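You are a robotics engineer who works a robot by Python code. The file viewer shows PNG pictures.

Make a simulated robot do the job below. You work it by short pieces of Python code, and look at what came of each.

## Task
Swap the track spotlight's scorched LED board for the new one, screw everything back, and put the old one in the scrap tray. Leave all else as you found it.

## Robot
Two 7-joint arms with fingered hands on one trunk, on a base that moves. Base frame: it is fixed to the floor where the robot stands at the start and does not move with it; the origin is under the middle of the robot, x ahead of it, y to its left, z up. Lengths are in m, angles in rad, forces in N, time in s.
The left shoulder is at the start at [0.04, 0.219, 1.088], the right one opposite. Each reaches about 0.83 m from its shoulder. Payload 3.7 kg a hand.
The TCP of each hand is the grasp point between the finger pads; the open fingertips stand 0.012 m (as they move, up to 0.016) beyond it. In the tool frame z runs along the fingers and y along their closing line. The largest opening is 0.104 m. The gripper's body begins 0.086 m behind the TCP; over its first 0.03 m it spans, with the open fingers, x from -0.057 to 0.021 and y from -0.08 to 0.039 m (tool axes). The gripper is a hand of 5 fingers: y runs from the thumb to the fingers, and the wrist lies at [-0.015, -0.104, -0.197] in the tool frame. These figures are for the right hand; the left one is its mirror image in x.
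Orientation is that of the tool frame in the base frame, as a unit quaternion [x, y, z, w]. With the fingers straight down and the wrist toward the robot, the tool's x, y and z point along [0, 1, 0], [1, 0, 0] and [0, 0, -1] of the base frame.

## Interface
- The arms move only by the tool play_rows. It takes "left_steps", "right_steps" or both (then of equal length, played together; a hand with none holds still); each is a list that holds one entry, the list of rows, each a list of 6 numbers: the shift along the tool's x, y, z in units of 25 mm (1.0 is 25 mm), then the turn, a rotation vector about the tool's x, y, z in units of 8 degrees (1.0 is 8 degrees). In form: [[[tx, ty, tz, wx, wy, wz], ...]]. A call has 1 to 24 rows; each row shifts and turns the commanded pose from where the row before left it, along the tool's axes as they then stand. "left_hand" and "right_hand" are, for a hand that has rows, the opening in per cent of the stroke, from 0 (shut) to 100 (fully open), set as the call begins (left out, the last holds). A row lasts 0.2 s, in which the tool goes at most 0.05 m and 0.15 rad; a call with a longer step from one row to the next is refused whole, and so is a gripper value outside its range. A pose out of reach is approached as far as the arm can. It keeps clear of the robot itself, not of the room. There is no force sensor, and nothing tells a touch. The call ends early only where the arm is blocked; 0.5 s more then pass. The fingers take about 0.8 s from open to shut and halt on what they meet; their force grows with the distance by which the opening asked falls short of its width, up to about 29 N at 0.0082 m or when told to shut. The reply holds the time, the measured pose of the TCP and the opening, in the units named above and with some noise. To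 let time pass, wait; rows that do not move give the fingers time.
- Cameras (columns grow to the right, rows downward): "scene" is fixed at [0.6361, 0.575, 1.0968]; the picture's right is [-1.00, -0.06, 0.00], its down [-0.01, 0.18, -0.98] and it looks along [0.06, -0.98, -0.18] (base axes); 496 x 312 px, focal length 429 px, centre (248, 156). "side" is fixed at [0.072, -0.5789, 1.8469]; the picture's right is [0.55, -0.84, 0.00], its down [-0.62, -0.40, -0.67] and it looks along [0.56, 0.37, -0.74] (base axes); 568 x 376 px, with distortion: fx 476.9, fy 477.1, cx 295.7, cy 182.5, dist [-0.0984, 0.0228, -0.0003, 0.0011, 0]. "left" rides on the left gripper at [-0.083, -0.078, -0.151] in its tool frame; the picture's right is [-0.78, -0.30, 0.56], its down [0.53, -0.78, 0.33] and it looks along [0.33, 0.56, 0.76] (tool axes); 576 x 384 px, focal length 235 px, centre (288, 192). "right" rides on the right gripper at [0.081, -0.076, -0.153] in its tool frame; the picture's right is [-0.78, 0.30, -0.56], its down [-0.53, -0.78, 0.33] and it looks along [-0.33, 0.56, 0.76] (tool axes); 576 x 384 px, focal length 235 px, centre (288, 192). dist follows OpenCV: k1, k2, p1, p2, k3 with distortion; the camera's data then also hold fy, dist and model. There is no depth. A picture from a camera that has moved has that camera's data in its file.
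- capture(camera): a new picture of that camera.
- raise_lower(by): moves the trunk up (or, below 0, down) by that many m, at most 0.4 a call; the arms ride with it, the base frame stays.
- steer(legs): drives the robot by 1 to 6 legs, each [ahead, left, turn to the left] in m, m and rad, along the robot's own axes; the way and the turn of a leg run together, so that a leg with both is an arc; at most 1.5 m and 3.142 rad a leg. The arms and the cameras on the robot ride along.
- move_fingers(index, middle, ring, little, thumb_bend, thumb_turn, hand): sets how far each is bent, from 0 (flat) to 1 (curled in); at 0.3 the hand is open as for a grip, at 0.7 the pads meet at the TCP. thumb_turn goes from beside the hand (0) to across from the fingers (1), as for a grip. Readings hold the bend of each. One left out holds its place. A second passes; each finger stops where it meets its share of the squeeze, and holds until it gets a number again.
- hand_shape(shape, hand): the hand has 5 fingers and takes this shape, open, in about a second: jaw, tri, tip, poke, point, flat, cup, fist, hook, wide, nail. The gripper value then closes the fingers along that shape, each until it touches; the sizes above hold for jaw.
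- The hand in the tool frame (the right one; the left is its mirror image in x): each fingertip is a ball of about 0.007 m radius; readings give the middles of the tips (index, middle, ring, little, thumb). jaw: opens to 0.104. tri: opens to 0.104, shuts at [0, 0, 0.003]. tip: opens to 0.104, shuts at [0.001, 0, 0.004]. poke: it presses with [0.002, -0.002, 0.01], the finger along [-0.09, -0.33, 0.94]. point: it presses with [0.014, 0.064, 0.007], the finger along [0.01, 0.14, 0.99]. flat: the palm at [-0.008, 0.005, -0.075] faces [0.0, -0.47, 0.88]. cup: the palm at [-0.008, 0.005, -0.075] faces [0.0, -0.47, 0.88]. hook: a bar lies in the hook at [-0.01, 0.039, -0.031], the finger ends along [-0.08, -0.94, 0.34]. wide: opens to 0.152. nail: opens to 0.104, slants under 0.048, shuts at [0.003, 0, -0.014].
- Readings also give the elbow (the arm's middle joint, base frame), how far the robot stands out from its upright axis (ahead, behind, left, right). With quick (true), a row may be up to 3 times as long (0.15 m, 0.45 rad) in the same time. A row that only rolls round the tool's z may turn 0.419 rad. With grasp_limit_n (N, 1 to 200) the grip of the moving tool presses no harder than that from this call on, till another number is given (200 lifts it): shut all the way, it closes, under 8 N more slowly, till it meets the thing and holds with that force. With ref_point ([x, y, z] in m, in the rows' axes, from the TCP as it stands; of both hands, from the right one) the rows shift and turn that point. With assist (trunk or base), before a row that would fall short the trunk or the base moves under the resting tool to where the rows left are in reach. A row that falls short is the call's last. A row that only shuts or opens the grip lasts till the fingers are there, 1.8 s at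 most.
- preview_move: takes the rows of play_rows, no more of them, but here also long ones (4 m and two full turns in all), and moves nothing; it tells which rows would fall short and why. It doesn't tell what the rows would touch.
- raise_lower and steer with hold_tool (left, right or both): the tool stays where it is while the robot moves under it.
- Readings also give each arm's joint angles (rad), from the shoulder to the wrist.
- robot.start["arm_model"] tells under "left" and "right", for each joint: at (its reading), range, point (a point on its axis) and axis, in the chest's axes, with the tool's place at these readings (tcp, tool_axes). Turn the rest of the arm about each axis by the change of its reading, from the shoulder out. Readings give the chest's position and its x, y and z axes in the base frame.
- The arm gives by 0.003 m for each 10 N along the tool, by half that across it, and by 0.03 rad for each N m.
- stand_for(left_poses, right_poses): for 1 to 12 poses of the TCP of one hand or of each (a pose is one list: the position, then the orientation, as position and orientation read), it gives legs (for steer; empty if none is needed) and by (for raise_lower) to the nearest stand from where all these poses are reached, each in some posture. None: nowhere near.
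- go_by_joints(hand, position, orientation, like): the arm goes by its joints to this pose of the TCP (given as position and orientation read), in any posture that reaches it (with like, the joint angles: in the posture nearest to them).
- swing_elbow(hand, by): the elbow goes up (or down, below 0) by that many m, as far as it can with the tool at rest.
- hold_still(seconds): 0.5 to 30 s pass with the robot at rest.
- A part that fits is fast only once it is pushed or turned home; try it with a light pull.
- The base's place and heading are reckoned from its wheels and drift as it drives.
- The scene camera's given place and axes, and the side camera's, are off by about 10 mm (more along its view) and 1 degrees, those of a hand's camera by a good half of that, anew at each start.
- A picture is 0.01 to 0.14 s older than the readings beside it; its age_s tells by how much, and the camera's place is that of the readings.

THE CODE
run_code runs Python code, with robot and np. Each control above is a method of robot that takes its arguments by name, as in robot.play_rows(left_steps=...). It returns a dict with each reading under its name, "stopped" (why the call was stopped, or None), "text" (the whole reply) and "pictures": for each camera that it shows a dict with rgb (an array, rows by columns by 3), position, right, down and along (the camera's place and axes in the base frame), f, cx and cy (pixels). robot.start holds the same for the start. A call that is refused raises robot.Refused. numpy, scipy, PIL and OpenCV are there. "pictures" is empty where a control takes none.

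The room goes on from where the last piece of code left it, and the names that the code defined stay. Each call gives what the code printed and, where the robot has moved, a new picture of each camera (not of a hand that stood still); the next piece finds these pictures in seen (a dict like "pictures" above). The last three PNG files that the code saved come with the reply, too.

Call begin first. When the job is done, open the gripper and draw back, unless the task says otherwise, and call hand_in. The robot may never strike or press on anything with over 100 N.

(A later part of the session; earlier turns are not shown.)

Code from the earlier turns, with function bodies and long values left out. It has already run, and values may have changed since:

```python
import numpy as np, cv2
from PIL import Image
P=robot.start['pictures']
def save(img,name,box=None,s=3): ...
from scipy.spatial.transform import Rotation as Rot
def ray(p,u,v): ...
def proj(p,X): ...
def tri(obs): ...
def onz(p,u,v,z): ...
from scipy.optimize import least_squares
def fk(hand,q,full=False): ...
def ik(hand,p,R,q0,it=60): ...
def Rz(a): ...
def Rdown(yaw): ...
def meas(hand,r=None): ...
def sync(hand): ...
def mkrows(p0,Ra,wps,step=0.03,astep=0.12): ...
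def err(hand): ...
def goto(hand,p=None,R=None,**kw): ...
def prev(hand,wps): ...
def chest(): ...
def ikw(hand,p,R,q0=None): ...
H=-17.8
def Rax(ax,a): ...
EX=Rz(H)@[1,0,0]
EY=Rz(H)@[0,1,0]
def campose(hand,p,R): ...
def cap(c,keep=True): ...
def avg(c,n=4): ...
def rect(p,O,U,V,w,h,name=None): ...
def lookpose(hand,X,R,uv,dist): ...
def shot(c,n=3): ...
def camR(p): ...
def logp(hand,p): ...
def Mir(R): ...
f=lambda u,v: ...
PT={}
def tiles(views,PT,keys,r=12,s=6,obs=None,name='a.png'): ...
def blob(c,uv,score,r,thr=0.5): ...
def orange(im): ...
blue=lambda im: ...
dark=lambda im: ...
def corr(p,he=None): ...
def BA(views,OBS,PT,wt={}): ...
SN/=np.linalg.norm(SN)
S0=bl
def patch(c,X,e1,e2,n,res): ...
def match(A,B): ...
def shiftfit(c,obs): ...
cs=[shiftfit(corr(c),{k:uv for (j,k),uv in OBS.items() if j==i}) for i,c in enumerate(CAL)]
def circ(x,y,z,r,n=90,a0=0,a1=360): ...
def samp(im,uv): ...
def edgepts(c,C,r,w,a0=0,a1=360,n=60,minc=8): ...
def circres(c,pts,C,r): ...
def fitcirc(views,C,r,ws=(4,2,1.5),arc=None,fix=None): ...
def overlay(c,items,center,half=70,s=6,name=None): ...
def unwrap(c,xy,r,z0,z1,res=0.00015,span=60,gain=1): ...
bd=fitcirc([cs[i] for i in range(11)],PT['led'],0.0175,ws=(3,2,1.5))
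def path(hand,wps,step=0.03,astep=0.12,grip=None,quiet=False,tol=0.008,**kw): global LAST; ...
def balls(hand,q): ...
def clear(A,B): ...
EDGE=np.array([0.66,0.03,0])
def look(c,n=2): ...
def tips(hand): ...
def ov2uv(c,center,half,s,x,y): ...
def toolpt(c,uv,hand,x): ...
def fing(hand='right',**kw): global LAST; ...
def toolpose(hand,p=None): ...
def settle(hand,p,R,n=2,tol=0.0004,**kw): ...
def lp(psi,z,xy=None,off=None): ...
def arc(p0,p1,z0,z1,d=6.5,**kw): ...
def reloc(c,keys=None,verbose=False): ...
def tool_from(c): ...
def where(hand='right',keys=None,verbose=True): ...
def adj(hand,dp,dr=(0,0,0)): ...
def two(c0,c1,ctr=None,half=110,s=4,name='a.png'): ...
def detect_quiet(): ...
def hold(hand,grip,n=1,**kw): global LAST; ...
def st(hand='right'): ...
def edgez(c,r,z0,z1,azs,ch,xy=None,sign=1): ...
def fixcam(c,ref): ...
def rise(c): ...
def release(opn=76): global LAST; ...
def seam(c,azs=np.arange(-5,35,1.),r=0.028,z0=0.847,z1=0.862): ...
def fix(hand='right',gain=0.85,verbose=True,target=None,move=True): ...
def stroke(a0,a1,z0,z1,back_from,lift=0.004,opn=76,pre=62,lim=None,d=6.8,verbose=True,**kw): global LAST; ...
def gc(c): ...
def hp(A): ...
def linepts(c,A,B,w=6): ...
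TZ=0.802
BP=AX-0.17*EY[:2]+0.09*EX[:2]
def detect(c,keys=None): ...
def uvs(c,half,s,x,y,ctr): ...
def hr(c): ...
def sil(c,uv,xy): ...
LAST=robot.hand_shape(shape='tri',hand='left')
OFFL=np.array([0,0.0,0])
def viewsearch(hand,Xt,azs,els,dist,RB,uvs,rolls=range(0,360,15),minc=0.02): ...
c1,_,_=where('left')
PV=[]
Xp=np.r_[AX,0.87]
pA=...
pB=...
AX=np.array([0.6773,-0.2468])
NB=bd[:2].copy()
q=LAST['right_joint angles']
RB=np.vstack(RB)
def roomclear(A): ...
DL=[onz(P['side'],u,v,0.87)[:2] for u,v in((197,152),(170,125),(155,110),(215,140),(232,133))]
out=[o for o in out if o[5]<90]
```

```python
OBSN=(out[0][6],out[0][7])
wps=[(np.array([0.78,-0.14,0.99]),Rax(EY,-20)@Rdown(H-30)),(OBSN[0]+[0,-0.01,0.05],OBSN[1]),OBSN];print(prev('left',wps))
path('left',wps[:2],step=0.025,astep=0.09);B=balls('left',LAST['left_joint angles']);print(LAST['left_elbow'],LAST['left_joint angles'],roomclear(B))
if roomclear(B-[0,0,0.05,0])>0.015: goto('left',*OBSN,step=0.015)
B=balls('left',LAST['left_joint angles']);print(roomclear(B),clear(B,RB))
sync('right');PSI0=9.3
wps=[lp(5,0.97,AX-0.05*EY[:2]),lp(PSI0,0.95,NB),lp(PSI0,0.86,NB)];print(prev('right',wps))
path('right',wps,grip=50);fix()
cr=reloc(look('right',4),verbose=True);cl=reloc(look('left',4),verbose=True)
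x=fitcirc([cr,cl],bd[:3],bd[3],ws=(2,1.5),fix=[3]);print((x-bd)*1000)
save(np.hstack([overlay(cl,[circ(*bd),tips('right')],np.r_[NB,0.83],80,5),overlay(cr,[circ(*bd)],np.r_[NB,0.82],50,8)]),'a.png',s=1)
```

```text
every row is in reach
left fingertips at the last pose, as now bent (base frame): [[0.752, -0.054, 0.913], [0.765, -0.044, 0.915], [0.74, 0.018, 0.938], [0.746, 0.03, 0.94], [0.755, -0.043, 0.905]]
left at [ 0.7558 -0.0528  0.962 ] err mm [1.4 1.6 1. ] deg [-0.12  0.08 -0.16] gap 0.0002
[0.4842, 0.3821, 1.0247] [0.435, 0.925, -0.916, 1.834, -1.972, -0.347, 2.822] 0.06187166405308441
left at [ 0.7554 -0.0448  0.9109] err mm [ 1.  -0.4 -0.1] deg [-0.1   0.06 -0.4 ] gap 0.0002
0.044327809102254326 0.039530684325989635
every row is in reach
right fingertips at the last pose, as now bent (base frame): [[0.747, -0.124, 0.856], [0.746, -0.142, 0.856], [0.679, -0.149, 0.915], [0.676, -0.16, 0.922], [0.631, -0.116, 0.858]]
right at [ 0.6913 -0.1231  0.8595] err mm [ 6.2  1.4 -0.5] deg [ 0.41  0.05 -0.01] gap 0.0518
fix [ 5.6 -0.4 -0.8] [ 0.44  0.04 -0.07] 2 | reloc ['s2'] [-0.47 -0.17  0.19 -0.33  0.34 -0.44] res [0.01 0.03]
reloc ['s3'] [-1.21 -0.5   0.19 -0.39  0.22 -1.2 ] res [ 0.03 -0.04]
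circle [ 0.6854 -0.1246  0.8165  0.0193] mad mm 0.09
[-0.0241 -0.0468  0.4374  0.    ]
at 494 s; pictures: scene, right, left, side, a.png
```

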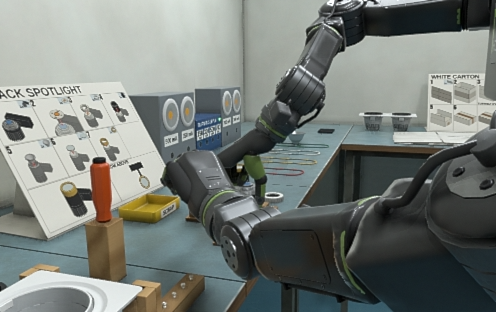

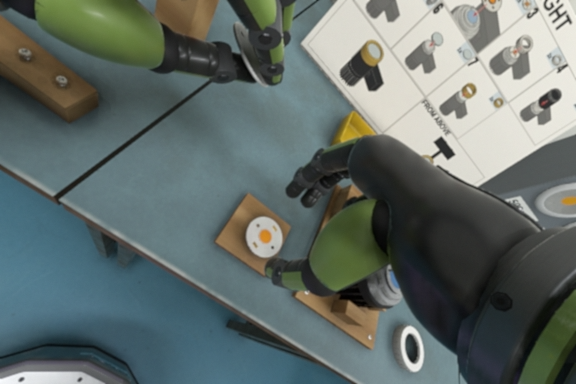

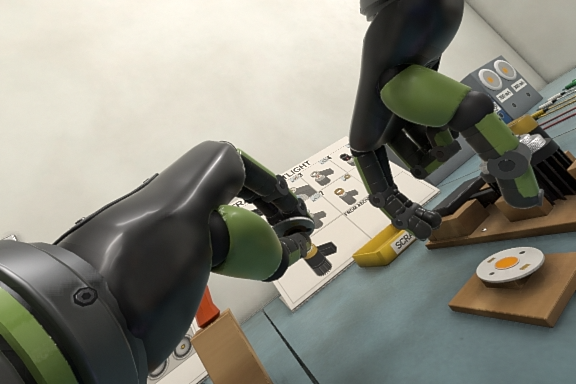

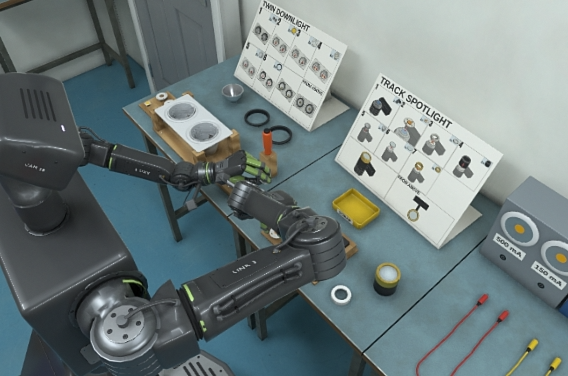

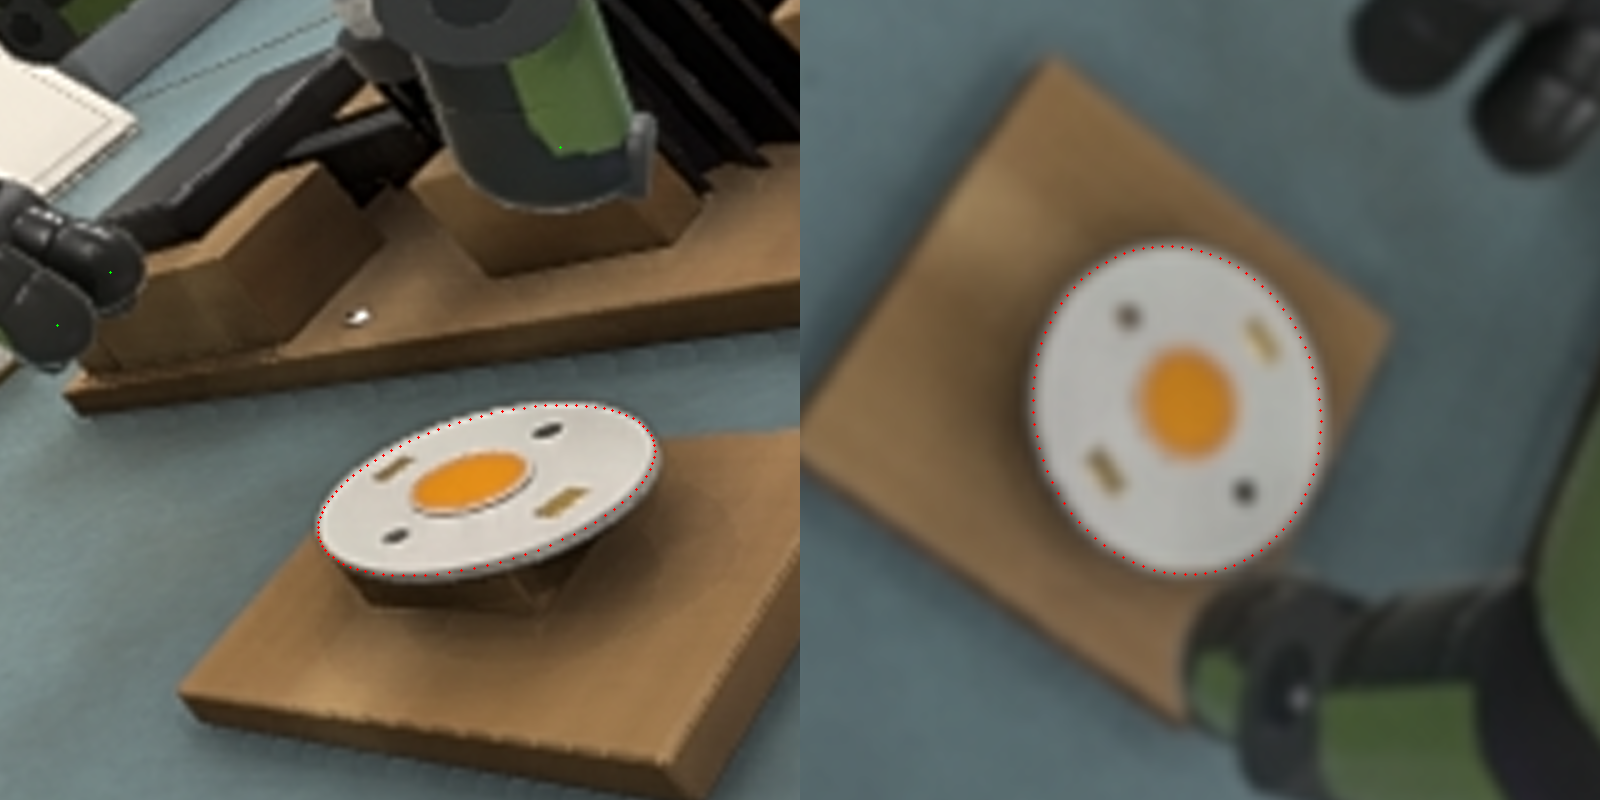

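```python
LM=['s1','s2','s3','s4','led']
goto('right',*lp(PSI0,0.83,NB),step=0.01);fix();print()
goto('right',*lp(PSI0,0.8205,NB),step=0.003);fix();print()
hold('right',44,2)
cr,p_,R_=where();cl=reloc(look('left',4),verbose=True)
tp=p_+np.array(LAST['right_fingertips'])[[0,1,4]]@R_.T;print(tp)
save(np.hstack([overlay(cl,[circ(*bd),tp],np.r_[NB,0.82],65,7),overlay(cr,[circ(*bd),tp],np.r_[NB,0.82],50,9.1)]),'a.png',s=1)
```

```text
right at [ 0.6848 -0.1255  0.8308] err mm [-0.3 -1.   0.8] deg [-0.16  0.01  0.06] gap 0.0518
fix [ 0.3 -0.9  0.8] [-0.2   0.05 -0.01] 2 | 
right at [ 0.6841 -0.1225  0.8216] err mm [-1.   2.   1.1] deg [-0.16  0.01  0.06] gap 0.0518
fix [-0.7  1.2  0.9] [-0.16  0.04 -0.05] 2 | 
gap 0.0459 tips [[9.8, 29.8, 4.6], [-8.7, 30.3, 3.7], [-25.3, -7.0, -55.3], [0.7, -30.2, 3.4]] err [-1.2 -0.8 -0.6] [-0.16  0.01  0.06] None
reloc ['s2', 'led'] [ 0.3   0.62  0.32  0.13 -0.2  -0.35] res [-0.    0.05 -0.01 -0.07]
right seen - cmd mm [-0.21 -0.96 -0.22] deg [-0.15 -0.   -0.09] n 2
reloc ['s3', 'led'] [-0.6  -0.42  0.12  0.02  0.37 -3.03] res [ 0.2  -0.07 -0.09  0.03]
[[ 0.7158 -0.1203  0.8157]
 [ 0.7136 -0.1386  0.8166]
 [ 0.6552 -0.1203  0.8169]]
at 498 s; pictures: scene, right, side, a.png
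```

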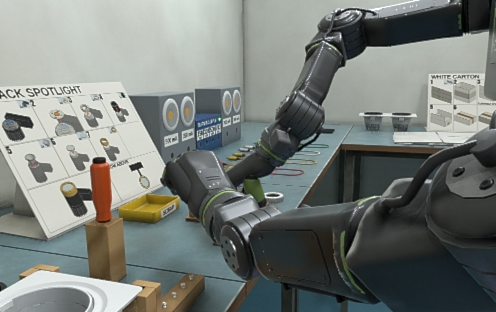

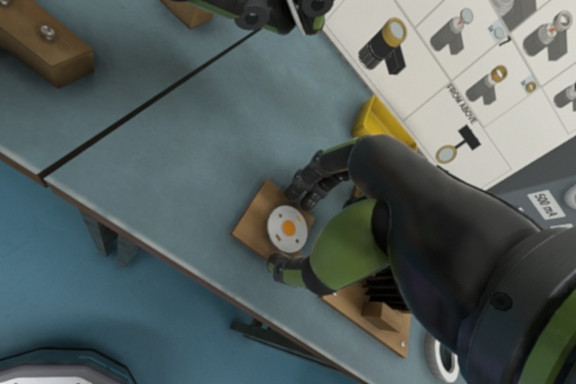

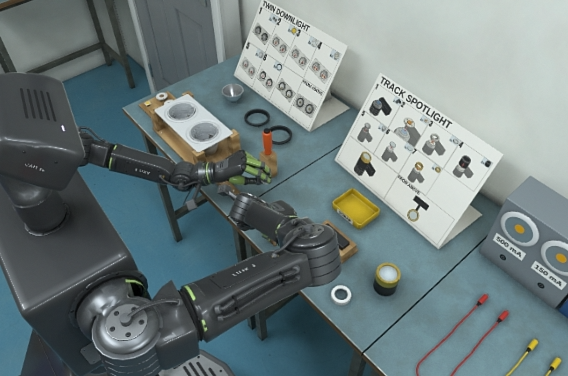

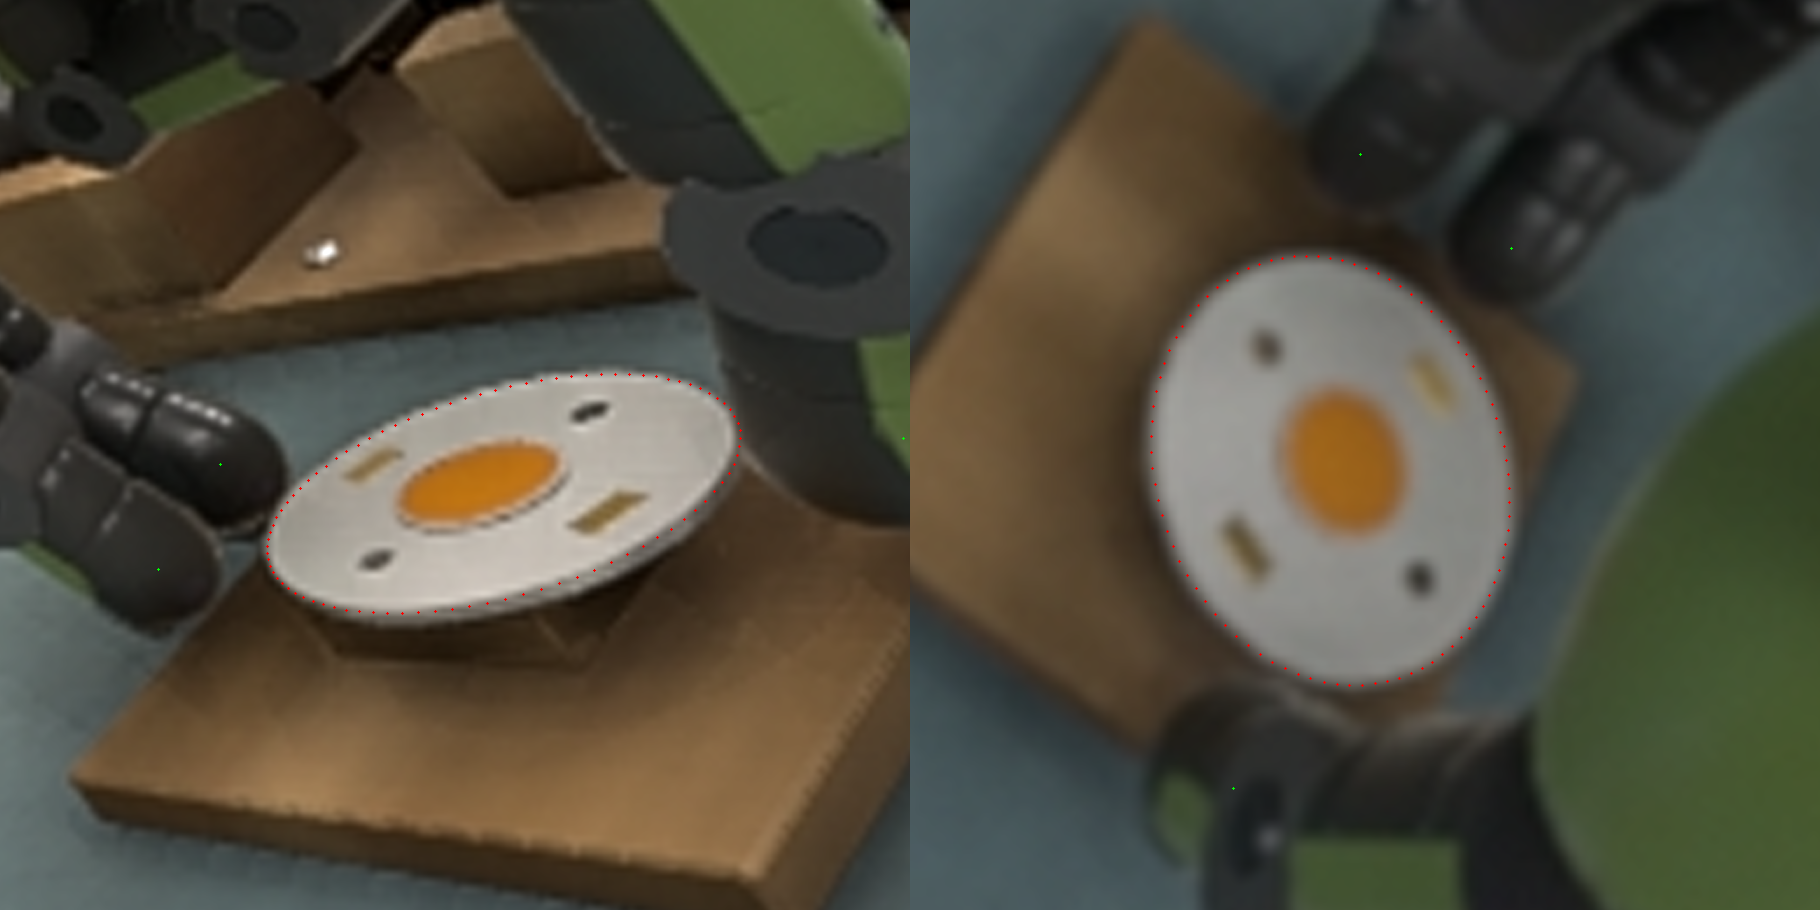

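```python
adj('right',(-0.3,-0.9,-0.3));goto('right',*lp(PSI0,0.8193,NB),quiet=True);where()
hold('right',39,2);hold('right',0,3,grasp_limit_n=3)
def pair(ctr,items=(),name='a.png',hl=65,hr_=50,keys=('s1','s2','s3','s4')):
    cr=reloc(look('right',3),keys);cl=reloc(look('left',3),keys)
    im=np.hstack([overlay(cl,items,ctr,hl,450/hl),overlay(cr,items,ctr,hr_,450/hr_)])
    if name:save(im,name,s=1)
    return cl,cr
cl,cr=pair(np.r_[NB,0.82],[circ(*bd)],'a.png')
goto('right',*lp(PSI0,0.8215,NB),step=0.0012);st()
cl,cr=pair(np.r_[NB,0.82],[circ(*bd)],'b.png')
```

```text
reloc ['s2', 'led'] [-0.01 -0.07  0.82 -0.72 -0.   -0.28] res [ 0.03  0.03 -0.01 -0.03]
right seen - cmd mm [ 0.13  0.43 -0.41] deg [-0.16  0.01 -0.16] n 2
gap 0.0404 tips [[8.7, 27.4, 3.1], [-8.5, 28.5, 4.3], [-25.3, -7.0, -55.3], [-0.1, -27.3, 2.4]] err [ 0.1  1.5 -0.1] [-0.16  0.01  0.06] None
gap 0.033 tips [[9.4, 21.5, 4.0], [-9.0, 23.3, 4.0], [-25.1, -7.2, -60.3], [0.1, -25.6, 3.3]] err [-0.   1.5  0. ] [-0.16  0.01  0.06] None
right at [ 0.6856 -0.124   0.8223] err mm [0.5 0.5 0.8] deg [-0.16  0.01  0.06] gap 0.0297
gap 0.0297 tips [[8.3, 19.4, 3.4], [-8.7, 19.7, 2.5], [-25.6, -5.3, -61.5], [0.7, -21.1, 1.3]] err [0.5 0.5 0.8] [-0.16  0.01  0.06]
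at 502 s; pictures: scene, right, side, a.png, b.png
```

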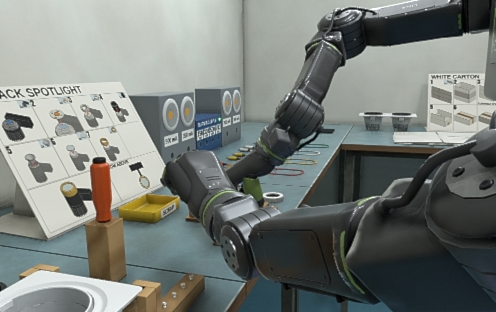

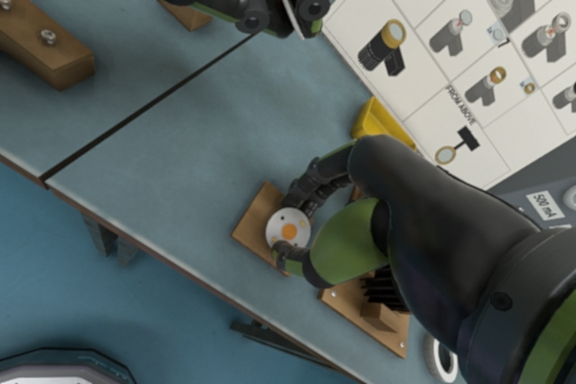

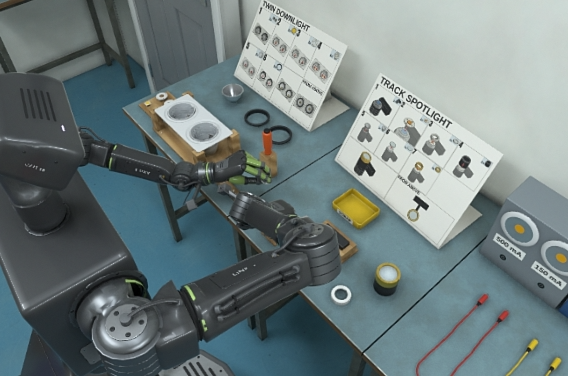

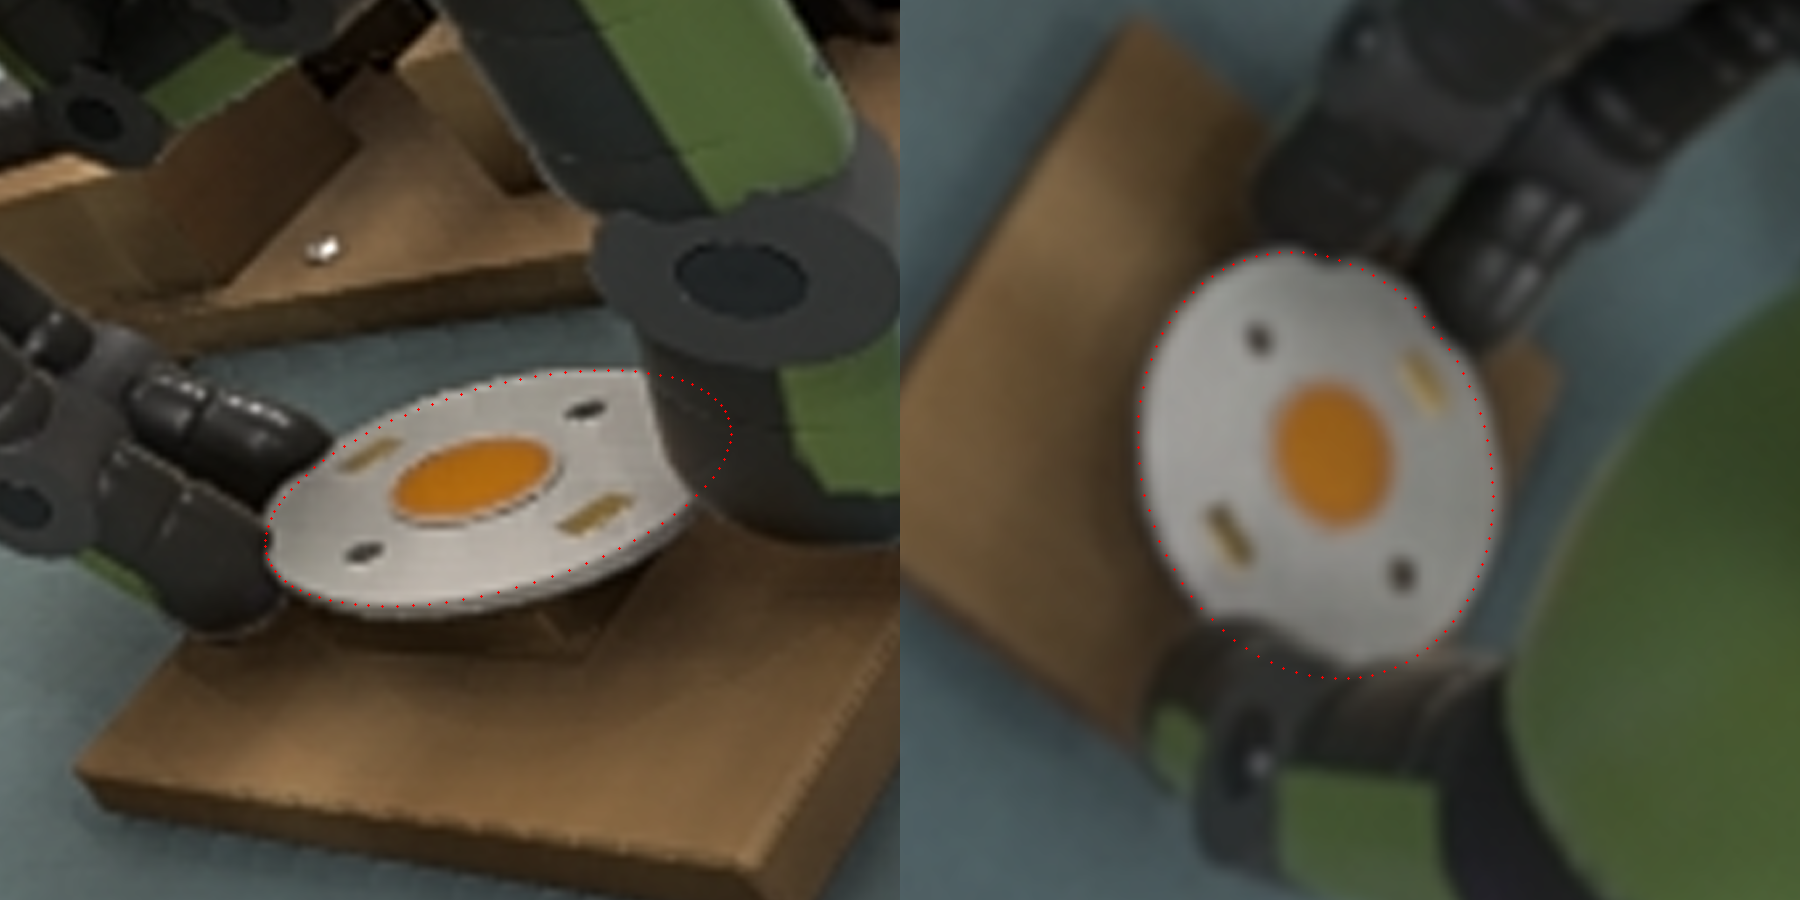

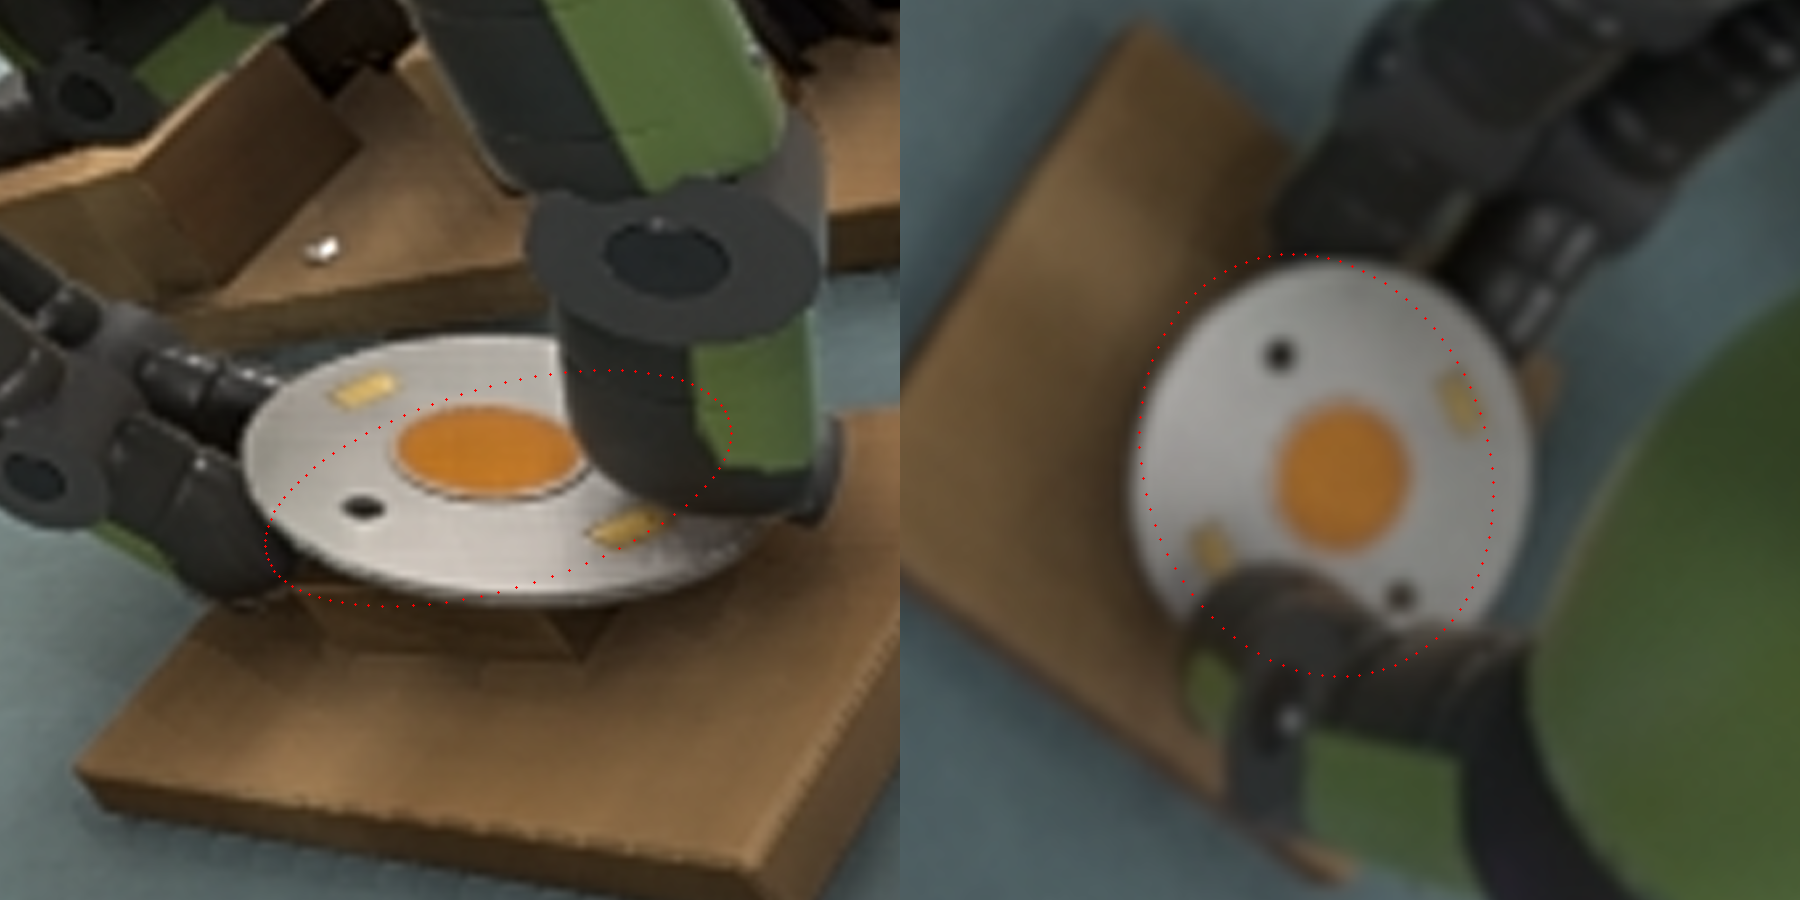

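```python
goto('right',*lp(PSI0,0.8200,NB),grip=38);hold('right',48,2)
cl,cr=pair(np.r_[NB,0.82],[circ(*bd)],'a.png')
```

```text
right at [ 0.6851 -0.1242  0.8213] err mm [-0.   0.3  1.3] deg [-0.09 -0.07 -0.1 ] gap 0.0233
gap 0.0495 tips [[9.7, 31.7, 3.6], [-9.3, 32.0, 2.9], [-24.5, -7.2, -54.5], [0.1, -32.6, 3.2]] err [-0.4  0.8 -0.6] [-0.16  0.01  0.06] None
at 505 s; pictures: scene, right, side, a.png
```

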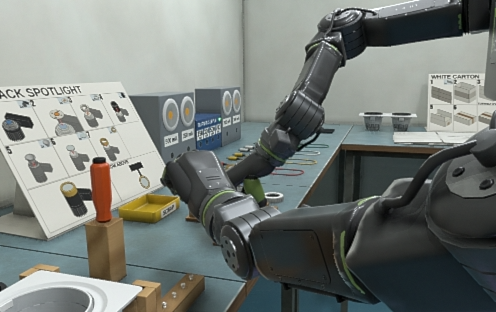

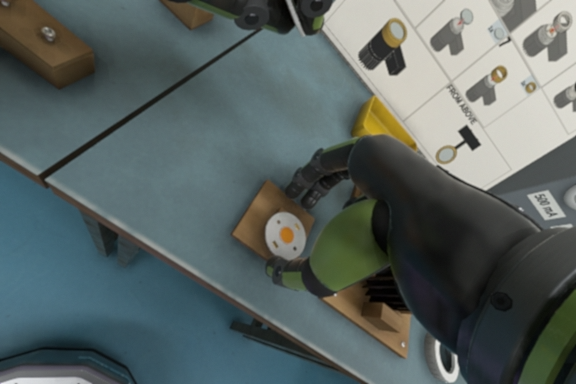

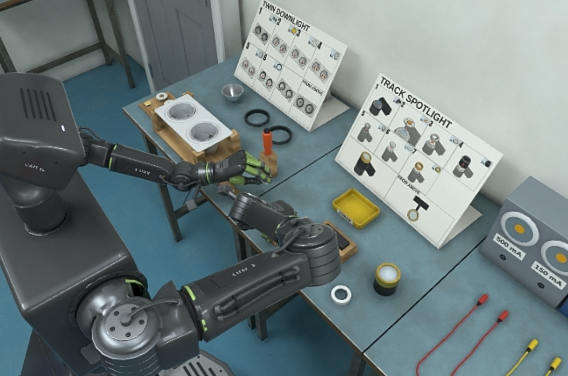

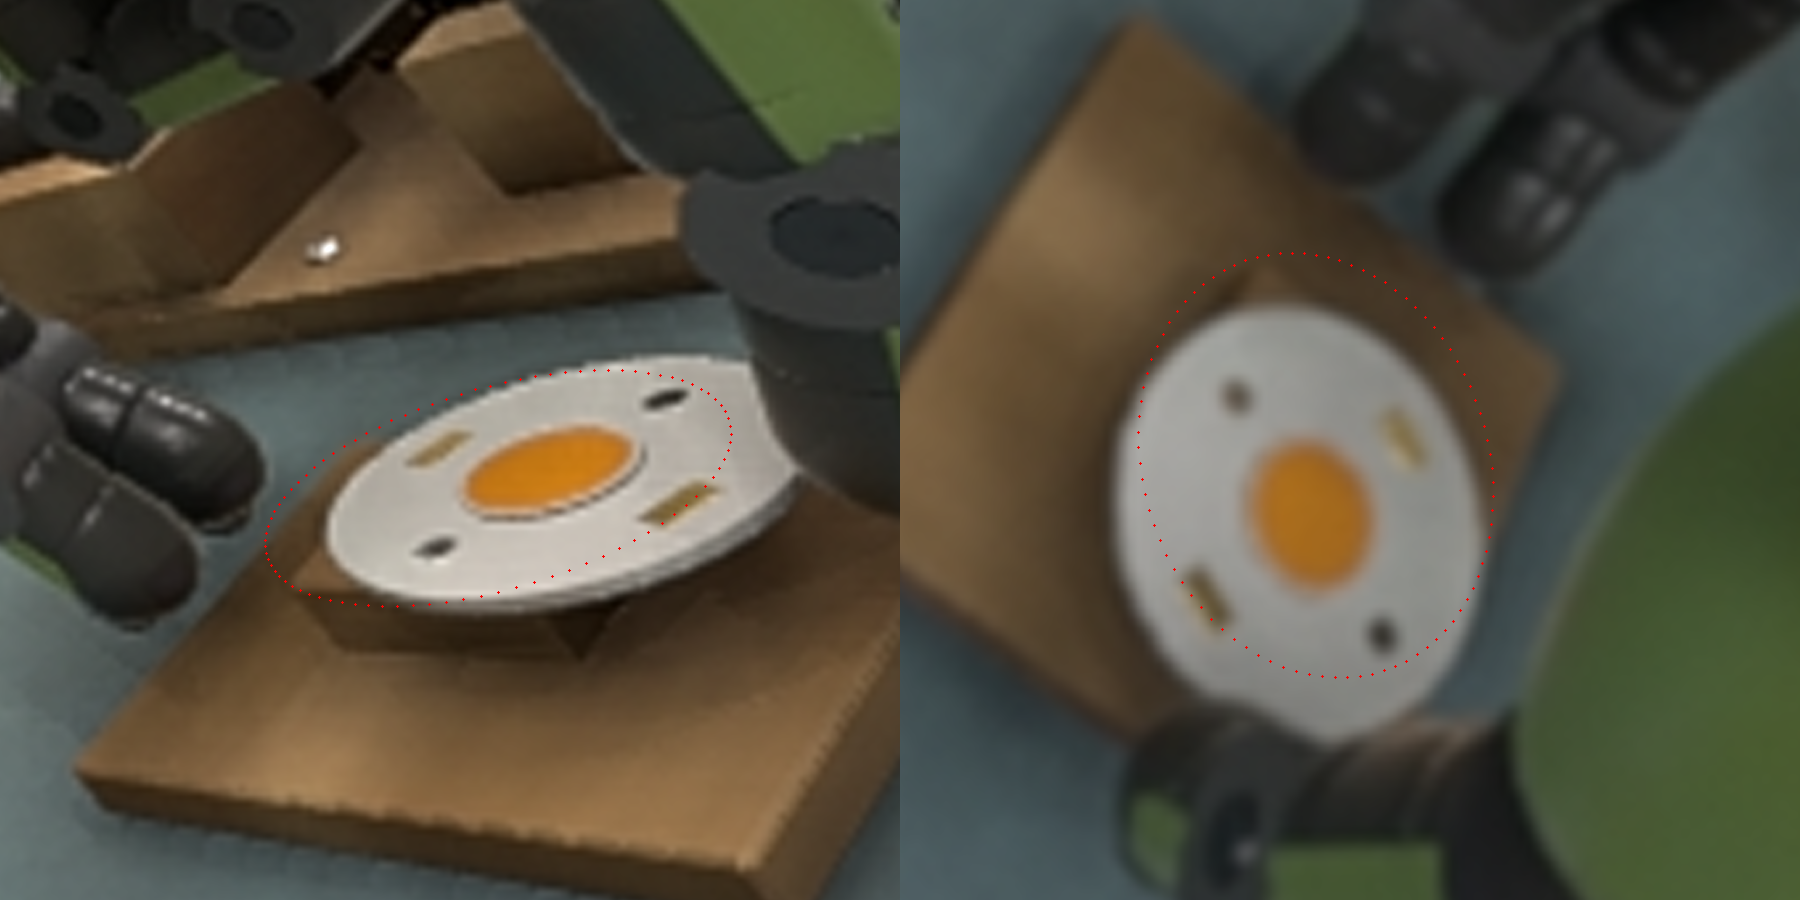

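```python
hold('right',62,2,grasp_limit_n=10)
goto('right',*lp(PSI0,0.86,NB),step=0.01)
LAST=robot.hand_shape(shape='nail',hand='right')
hold('right',35,3)
path('right',arc(PSI0,40,0.86,0.835,xy=NB))
LM=['s1','s2','s3','s4']
cr,p_,R_=where();cl=reloc(look('left',5),verbose=True);st()
def toolview(c,p,R,x0=0.001,yr=0.045,z0=-0.04,z1=0.01,res=0.00005,name=None,gain=1.8):
    w=int(2*yr/res);h=int((z1-z0)/res);im=rect(c,p+R@[x0,yr,z0],R@[0,-2*yr,0],R@[0,0,z1-z0],w,h);im=np.clip(im*gain,0,255).astype(np.uint8)
    for y in np.arange(-40,41,5):
        for z in np.arange(np.ceil(z0*200)*5,z1*1000,5):
            u,v=int((yr-y/1000)/res),int((z/1000-z0)/res);cv2.circle(im,(u,v),2,(255,0,0),-1)
            if y==0:cv2.putText(im,f'{z:.0f}',(u+4,v),0,0.5,(255,255,0),1)
        cv2.putText(im,f'{y}',(u-8,14),0,0.5,(255,255,0),1)
    if name:Image.fromarray(im).save(name)
    return im
toolview(cl,p_,R_,name='a.png');print(R_.T@(cl['position']-p_))
```

```text
gap 0.0629 tips [[8.6, 39.7, 3.6], [-9.9, 39.7, 2.5], [-24.5, -7.2, -54.5], [0.0, -40.0, 3.9]] err [-0.5  0.9 -0.7] [-0.16  0.01  0.06] None
right at [ 0.6859 -0.1242  0.8618] err mm [0.8 0.3 1.8] deg [-0.16  0.01 -0.1 ] gap 0.063
gap 0.0359 tips [[1.5, 25.0, -12.9], [-7.8, -3.9, -47.3], [-24.5, -7.2, -54.5], [1.9, -25.7, -14.8]] err [1.1 0.4 1.6] [-0.16  0.01  0.06] None
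right at [ 0.6861 -0.1222  0.8335] err mm [ 1.   2.5 -1.5] deg [ 0.1  -0.06 -0.18] gap 0.0365
reloc ['s1'] [-0.24 -1.14  0.39 -0.73  0.06 -0.31] res [0.03 0.03]
right seen - cmd mm [ 0.96  0.2  -0.31] deg [ 0.13  0.06 -0.14] n 1
reloc ['s3'] [-1.48 -0.45  0.04 -0.21  0.32 -1.27] res [ 0.04 -0.03]
gap 0.0365 tips [[2.4, 25.6, -14.2], [-7.8, -3.9, -47.3], [-24.5, -7.2, -54.5], [1.9, -25.7, -14.8]] err [ 1.   2.5 -1.5] [ 0.1  -0.06 -0.18]
[ 0.1997 -0.016  -0.0775]
at 513 s; pictures: scene, right, side, a.png
```

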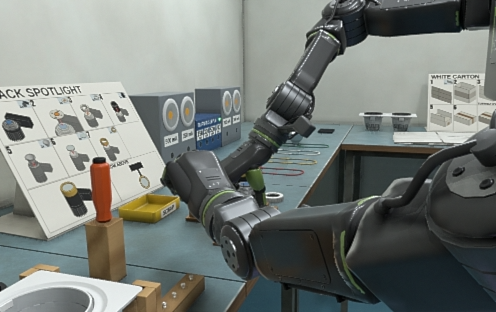

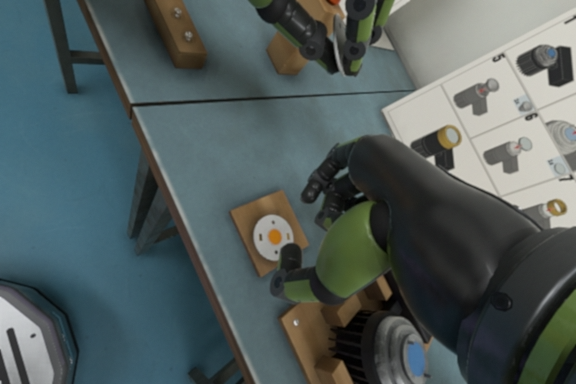

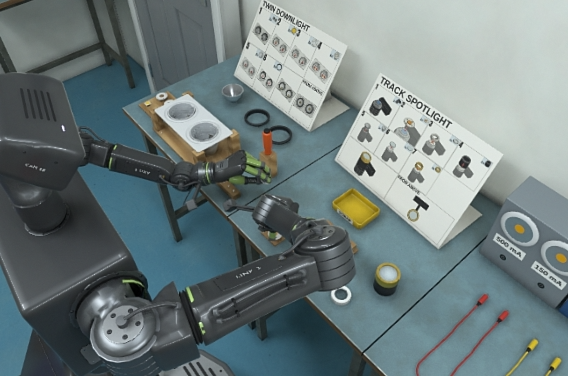

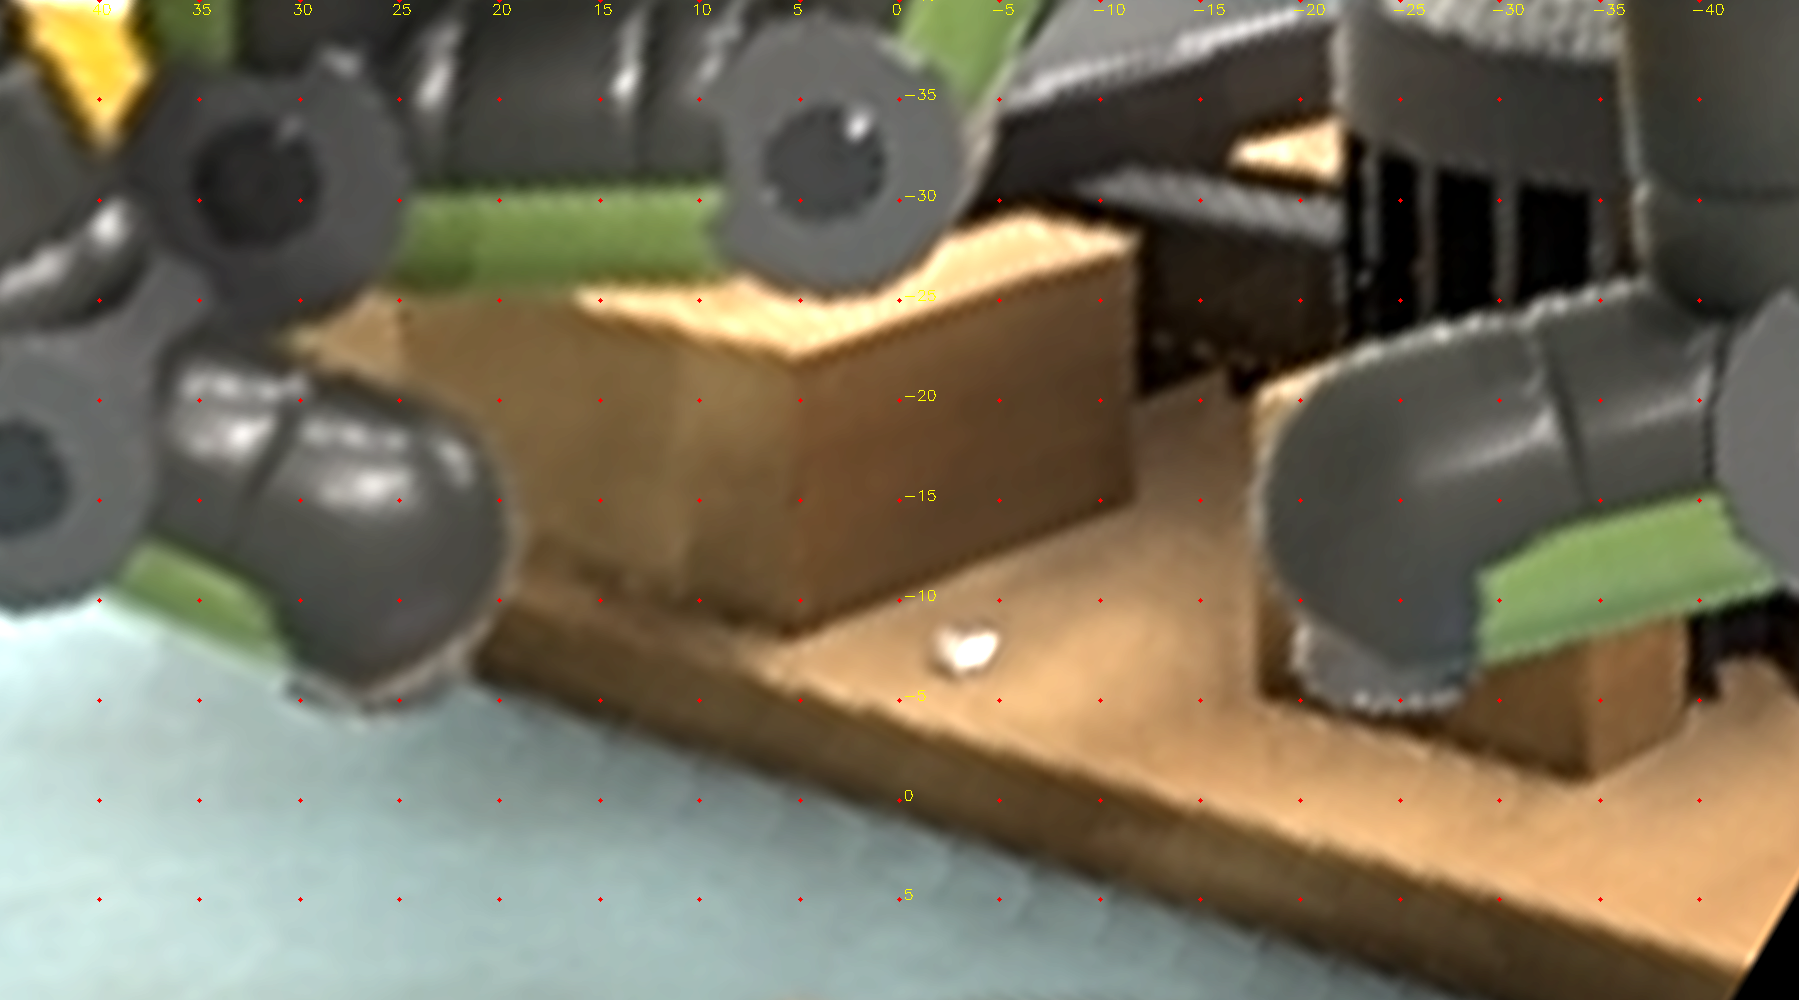

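```python
BR=0.0192
def bR(x): return Rot.from_rotvec([x[4],x[5],0]).as_matrix()@Rz(np.degrees(x[3]))   # x: centre of top face, yaw of the hole line, tilt
BF={'h1':(0.0125,0,-0.0001),'h2':(-0.0125,0,-0.0001),'led':(0,0,0.0007),'p1':(0,0.0135,0),'p2':(0,-0.0135,0)}
def bpts(x,L): return x[:3]+np.atleast_2d(L)@bR(x).T
def bdetect(c,x,w=1.5,rr0=0.003):
    im=c['rgb'].astype(np.float32);o={};R=bR(x)
    for k,l in BF.items():
        rad=0.0095 if k=='led' else 0.0046;n=int(2*rad/0.0002)+1;g=np.linspace(-rad,rad,n);uu,vv=np.meshgrid(g,g)
        uv=proj(c,bpts(x,np.c_[uu.ravel()+l[0],vv.ravel()+l[1],np.full(n*n,l[2])])).reshape(n,n,2)
        if uv.min()<1 or uv[...,0].max()>575 or uv[...,1].max()>383:continue
        t=samp(im,uv);rr=np.hypot(uu,vv)
        sc=-t.mean(2) if k[0]=='h' else (t[...,0]-t[...,2])/(t.mean(2)+10)*100
        edge=(rr>rad*0.86)&(rr<rad);bg=np.median(sc[edge]);lum=t.mean(2)
        pk=np.percentile(sc[rr<rad*0.7],98)
        if pk-bg<(22 if k[0]=='h' else 15) or np.mean(lum[edge]>0.7*np.percentile(lum[edge],80))<0.9 or np.median(lum[edge])<70:continue
        ww=np.clip((sc-bg)/(pk-bg)-0.3,0,0.4)*(rr<rad*0.9)
        o[k]=proj(c,bpts(x,[l[0]+(ww*uu).sum()/ww.sum(),l[1]+(ww*vv).sum()/ww.sum(),l[2]])[0])
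    E=[];camb=R.T@(c['position']-x[:3])
    for a in np.radians(np.arange(0,360,6)):
        d=np.array([np.cos(a),np.sin(a),0]);near=d@(camb-d*BR)>0
        zz=-0.0012 if near else 0       # the rim's side shows toward the camera
        p=proj(c,bpts(x,d*BR+[0,0,zz])[0]);p1=proj(c,bpts(x,np.array([np.cos(a+.02),np.sin(a+.02),0])*BR+[0,0,zz])[0]);pc=proj(c,x[:3])
        t=(p1-p)/np.linalg.norm(p1-p);nn=np.array([t[1],-t[0]]);nn*=np.sign(nn@(p-pc));s=np.arange(-w-2.5,w+.51,.25)
        v=samp(im,(p+s[:,None]*nn)[None])[0].mean(1);g=(v[:-4]-v[4:]);g[:8]=0;k=g.argmax()
        if g[k]<12 or k in(8,len(g)-1) or v[:6].mean()<80:continue
        ww=np.clip(g-0.6*g[k],0,None);E.append((a,zz,p+nn*(ww@s[2:-2])/ww.sum(),nn,near))
    return o,E
def boardfit(views,x0,flat=False,ws=(3,2,1.5),verbose=True,prior=None):
    x=np.array(x0,float)
    for w in ws:
        D=[bdetect(c,x,w) for c in views];xs=x.copy()
        def res(x):
            r=[]
            for c,(o,E) in zip(views,D):
                for k,uv in o.items(): r+=list((proj(c,bpts(x,BF[k])[0])-uv)/(0.2 if k[0]!='p' else 0.3))
                if E:
                    dy=x[3]-xs[3];pp=np.atleast_2d(proj(c,bpts(x,[[BR*np.cos(a-dy),BR*np.sin(a-dy),zz] for a,zz,_,_,_ in E])))
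                    r+=[(q-p)@nn/(1.0 if near else 0.5) for q,(_,_,p,nn,near) in zip(pp,E)]
            r+=[x[4]/(1e-4 if flat else 1),x[5]/(1e-4 if flat else 1),(x[3]-x0[3])/1]
            if prior is not None:r+=list((x[:3]-prior[0])/prior[1])
            return np.array(r)
        s=least_squares(res,x,x_scale=[.001]*3+[.05]*3,loss='cauchy');x=s.x
    if verbose:print('board',np.round(x[:3],4),'yaw %.1f tilt'%np.degrees(x[3]),np.round(np.degrees(x[4:]),1),[(list(o),len(E)) for o,E in D],'mad %.2f'%np.median(abs(s.fun)))
    return x
def bdraw(x): return [bpts(x,circ(0,0,0,BR,60)),np.vstack([bpts(x,circ(*BF[k],0.0016,12)) for k in('h1','h2')]),bpts(x,[BF['led'],BF['p1'],BF['p2']])]
xb0=boardfit(cs[:6],[*bd[:3],np.radians(54.6),0,0])
u=blob(cl,proj(cl,PT['led']),orange,25);g=onz(cl,*u,0.817);print(g)
xb=boardfit([cl,cr],[g[0],g[1],xb0[2],xb0[3],0,0],flat=True)
save(np.hstack([overlay(cl,bdraw(xb),xb[:3],55,8),overlay(cr,bdraw(xb),xb[:3],44,10)]),'a.png',s=1)
```

```text
board [ 0.6853 -0.1246  0.8164] yaw 54.5 tilt [-0.3  0.9] [(['h1', 'h2', 'led', 'p1', 'p2'], 60), (['h1', 'h2', 'led', 'p1', 'p2'], 60), (['h1', 'h2', 'led', 'p1', 'p2'], 60), (['h1', 'h2', 'led', 'p1', 'p2'], 60), (['h1', 'h2', 'led', 'p1', 'p2'], 60), (['h1', 'h2', 'led', 'p2'], 47)] mad 0.23
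[ 0.6788 -0.1233  0.817 ]
board [ 0.6792 -0.1238  0.8163] yaw 51.8 tilt [-0. -0.] [(['h1', 'h2', 'led', 'p1', 'p2'], 54), (['h1', 'led', 'p1', 'p2'], 50)] mad 0.44
at 513 s; pictures: a.png
```

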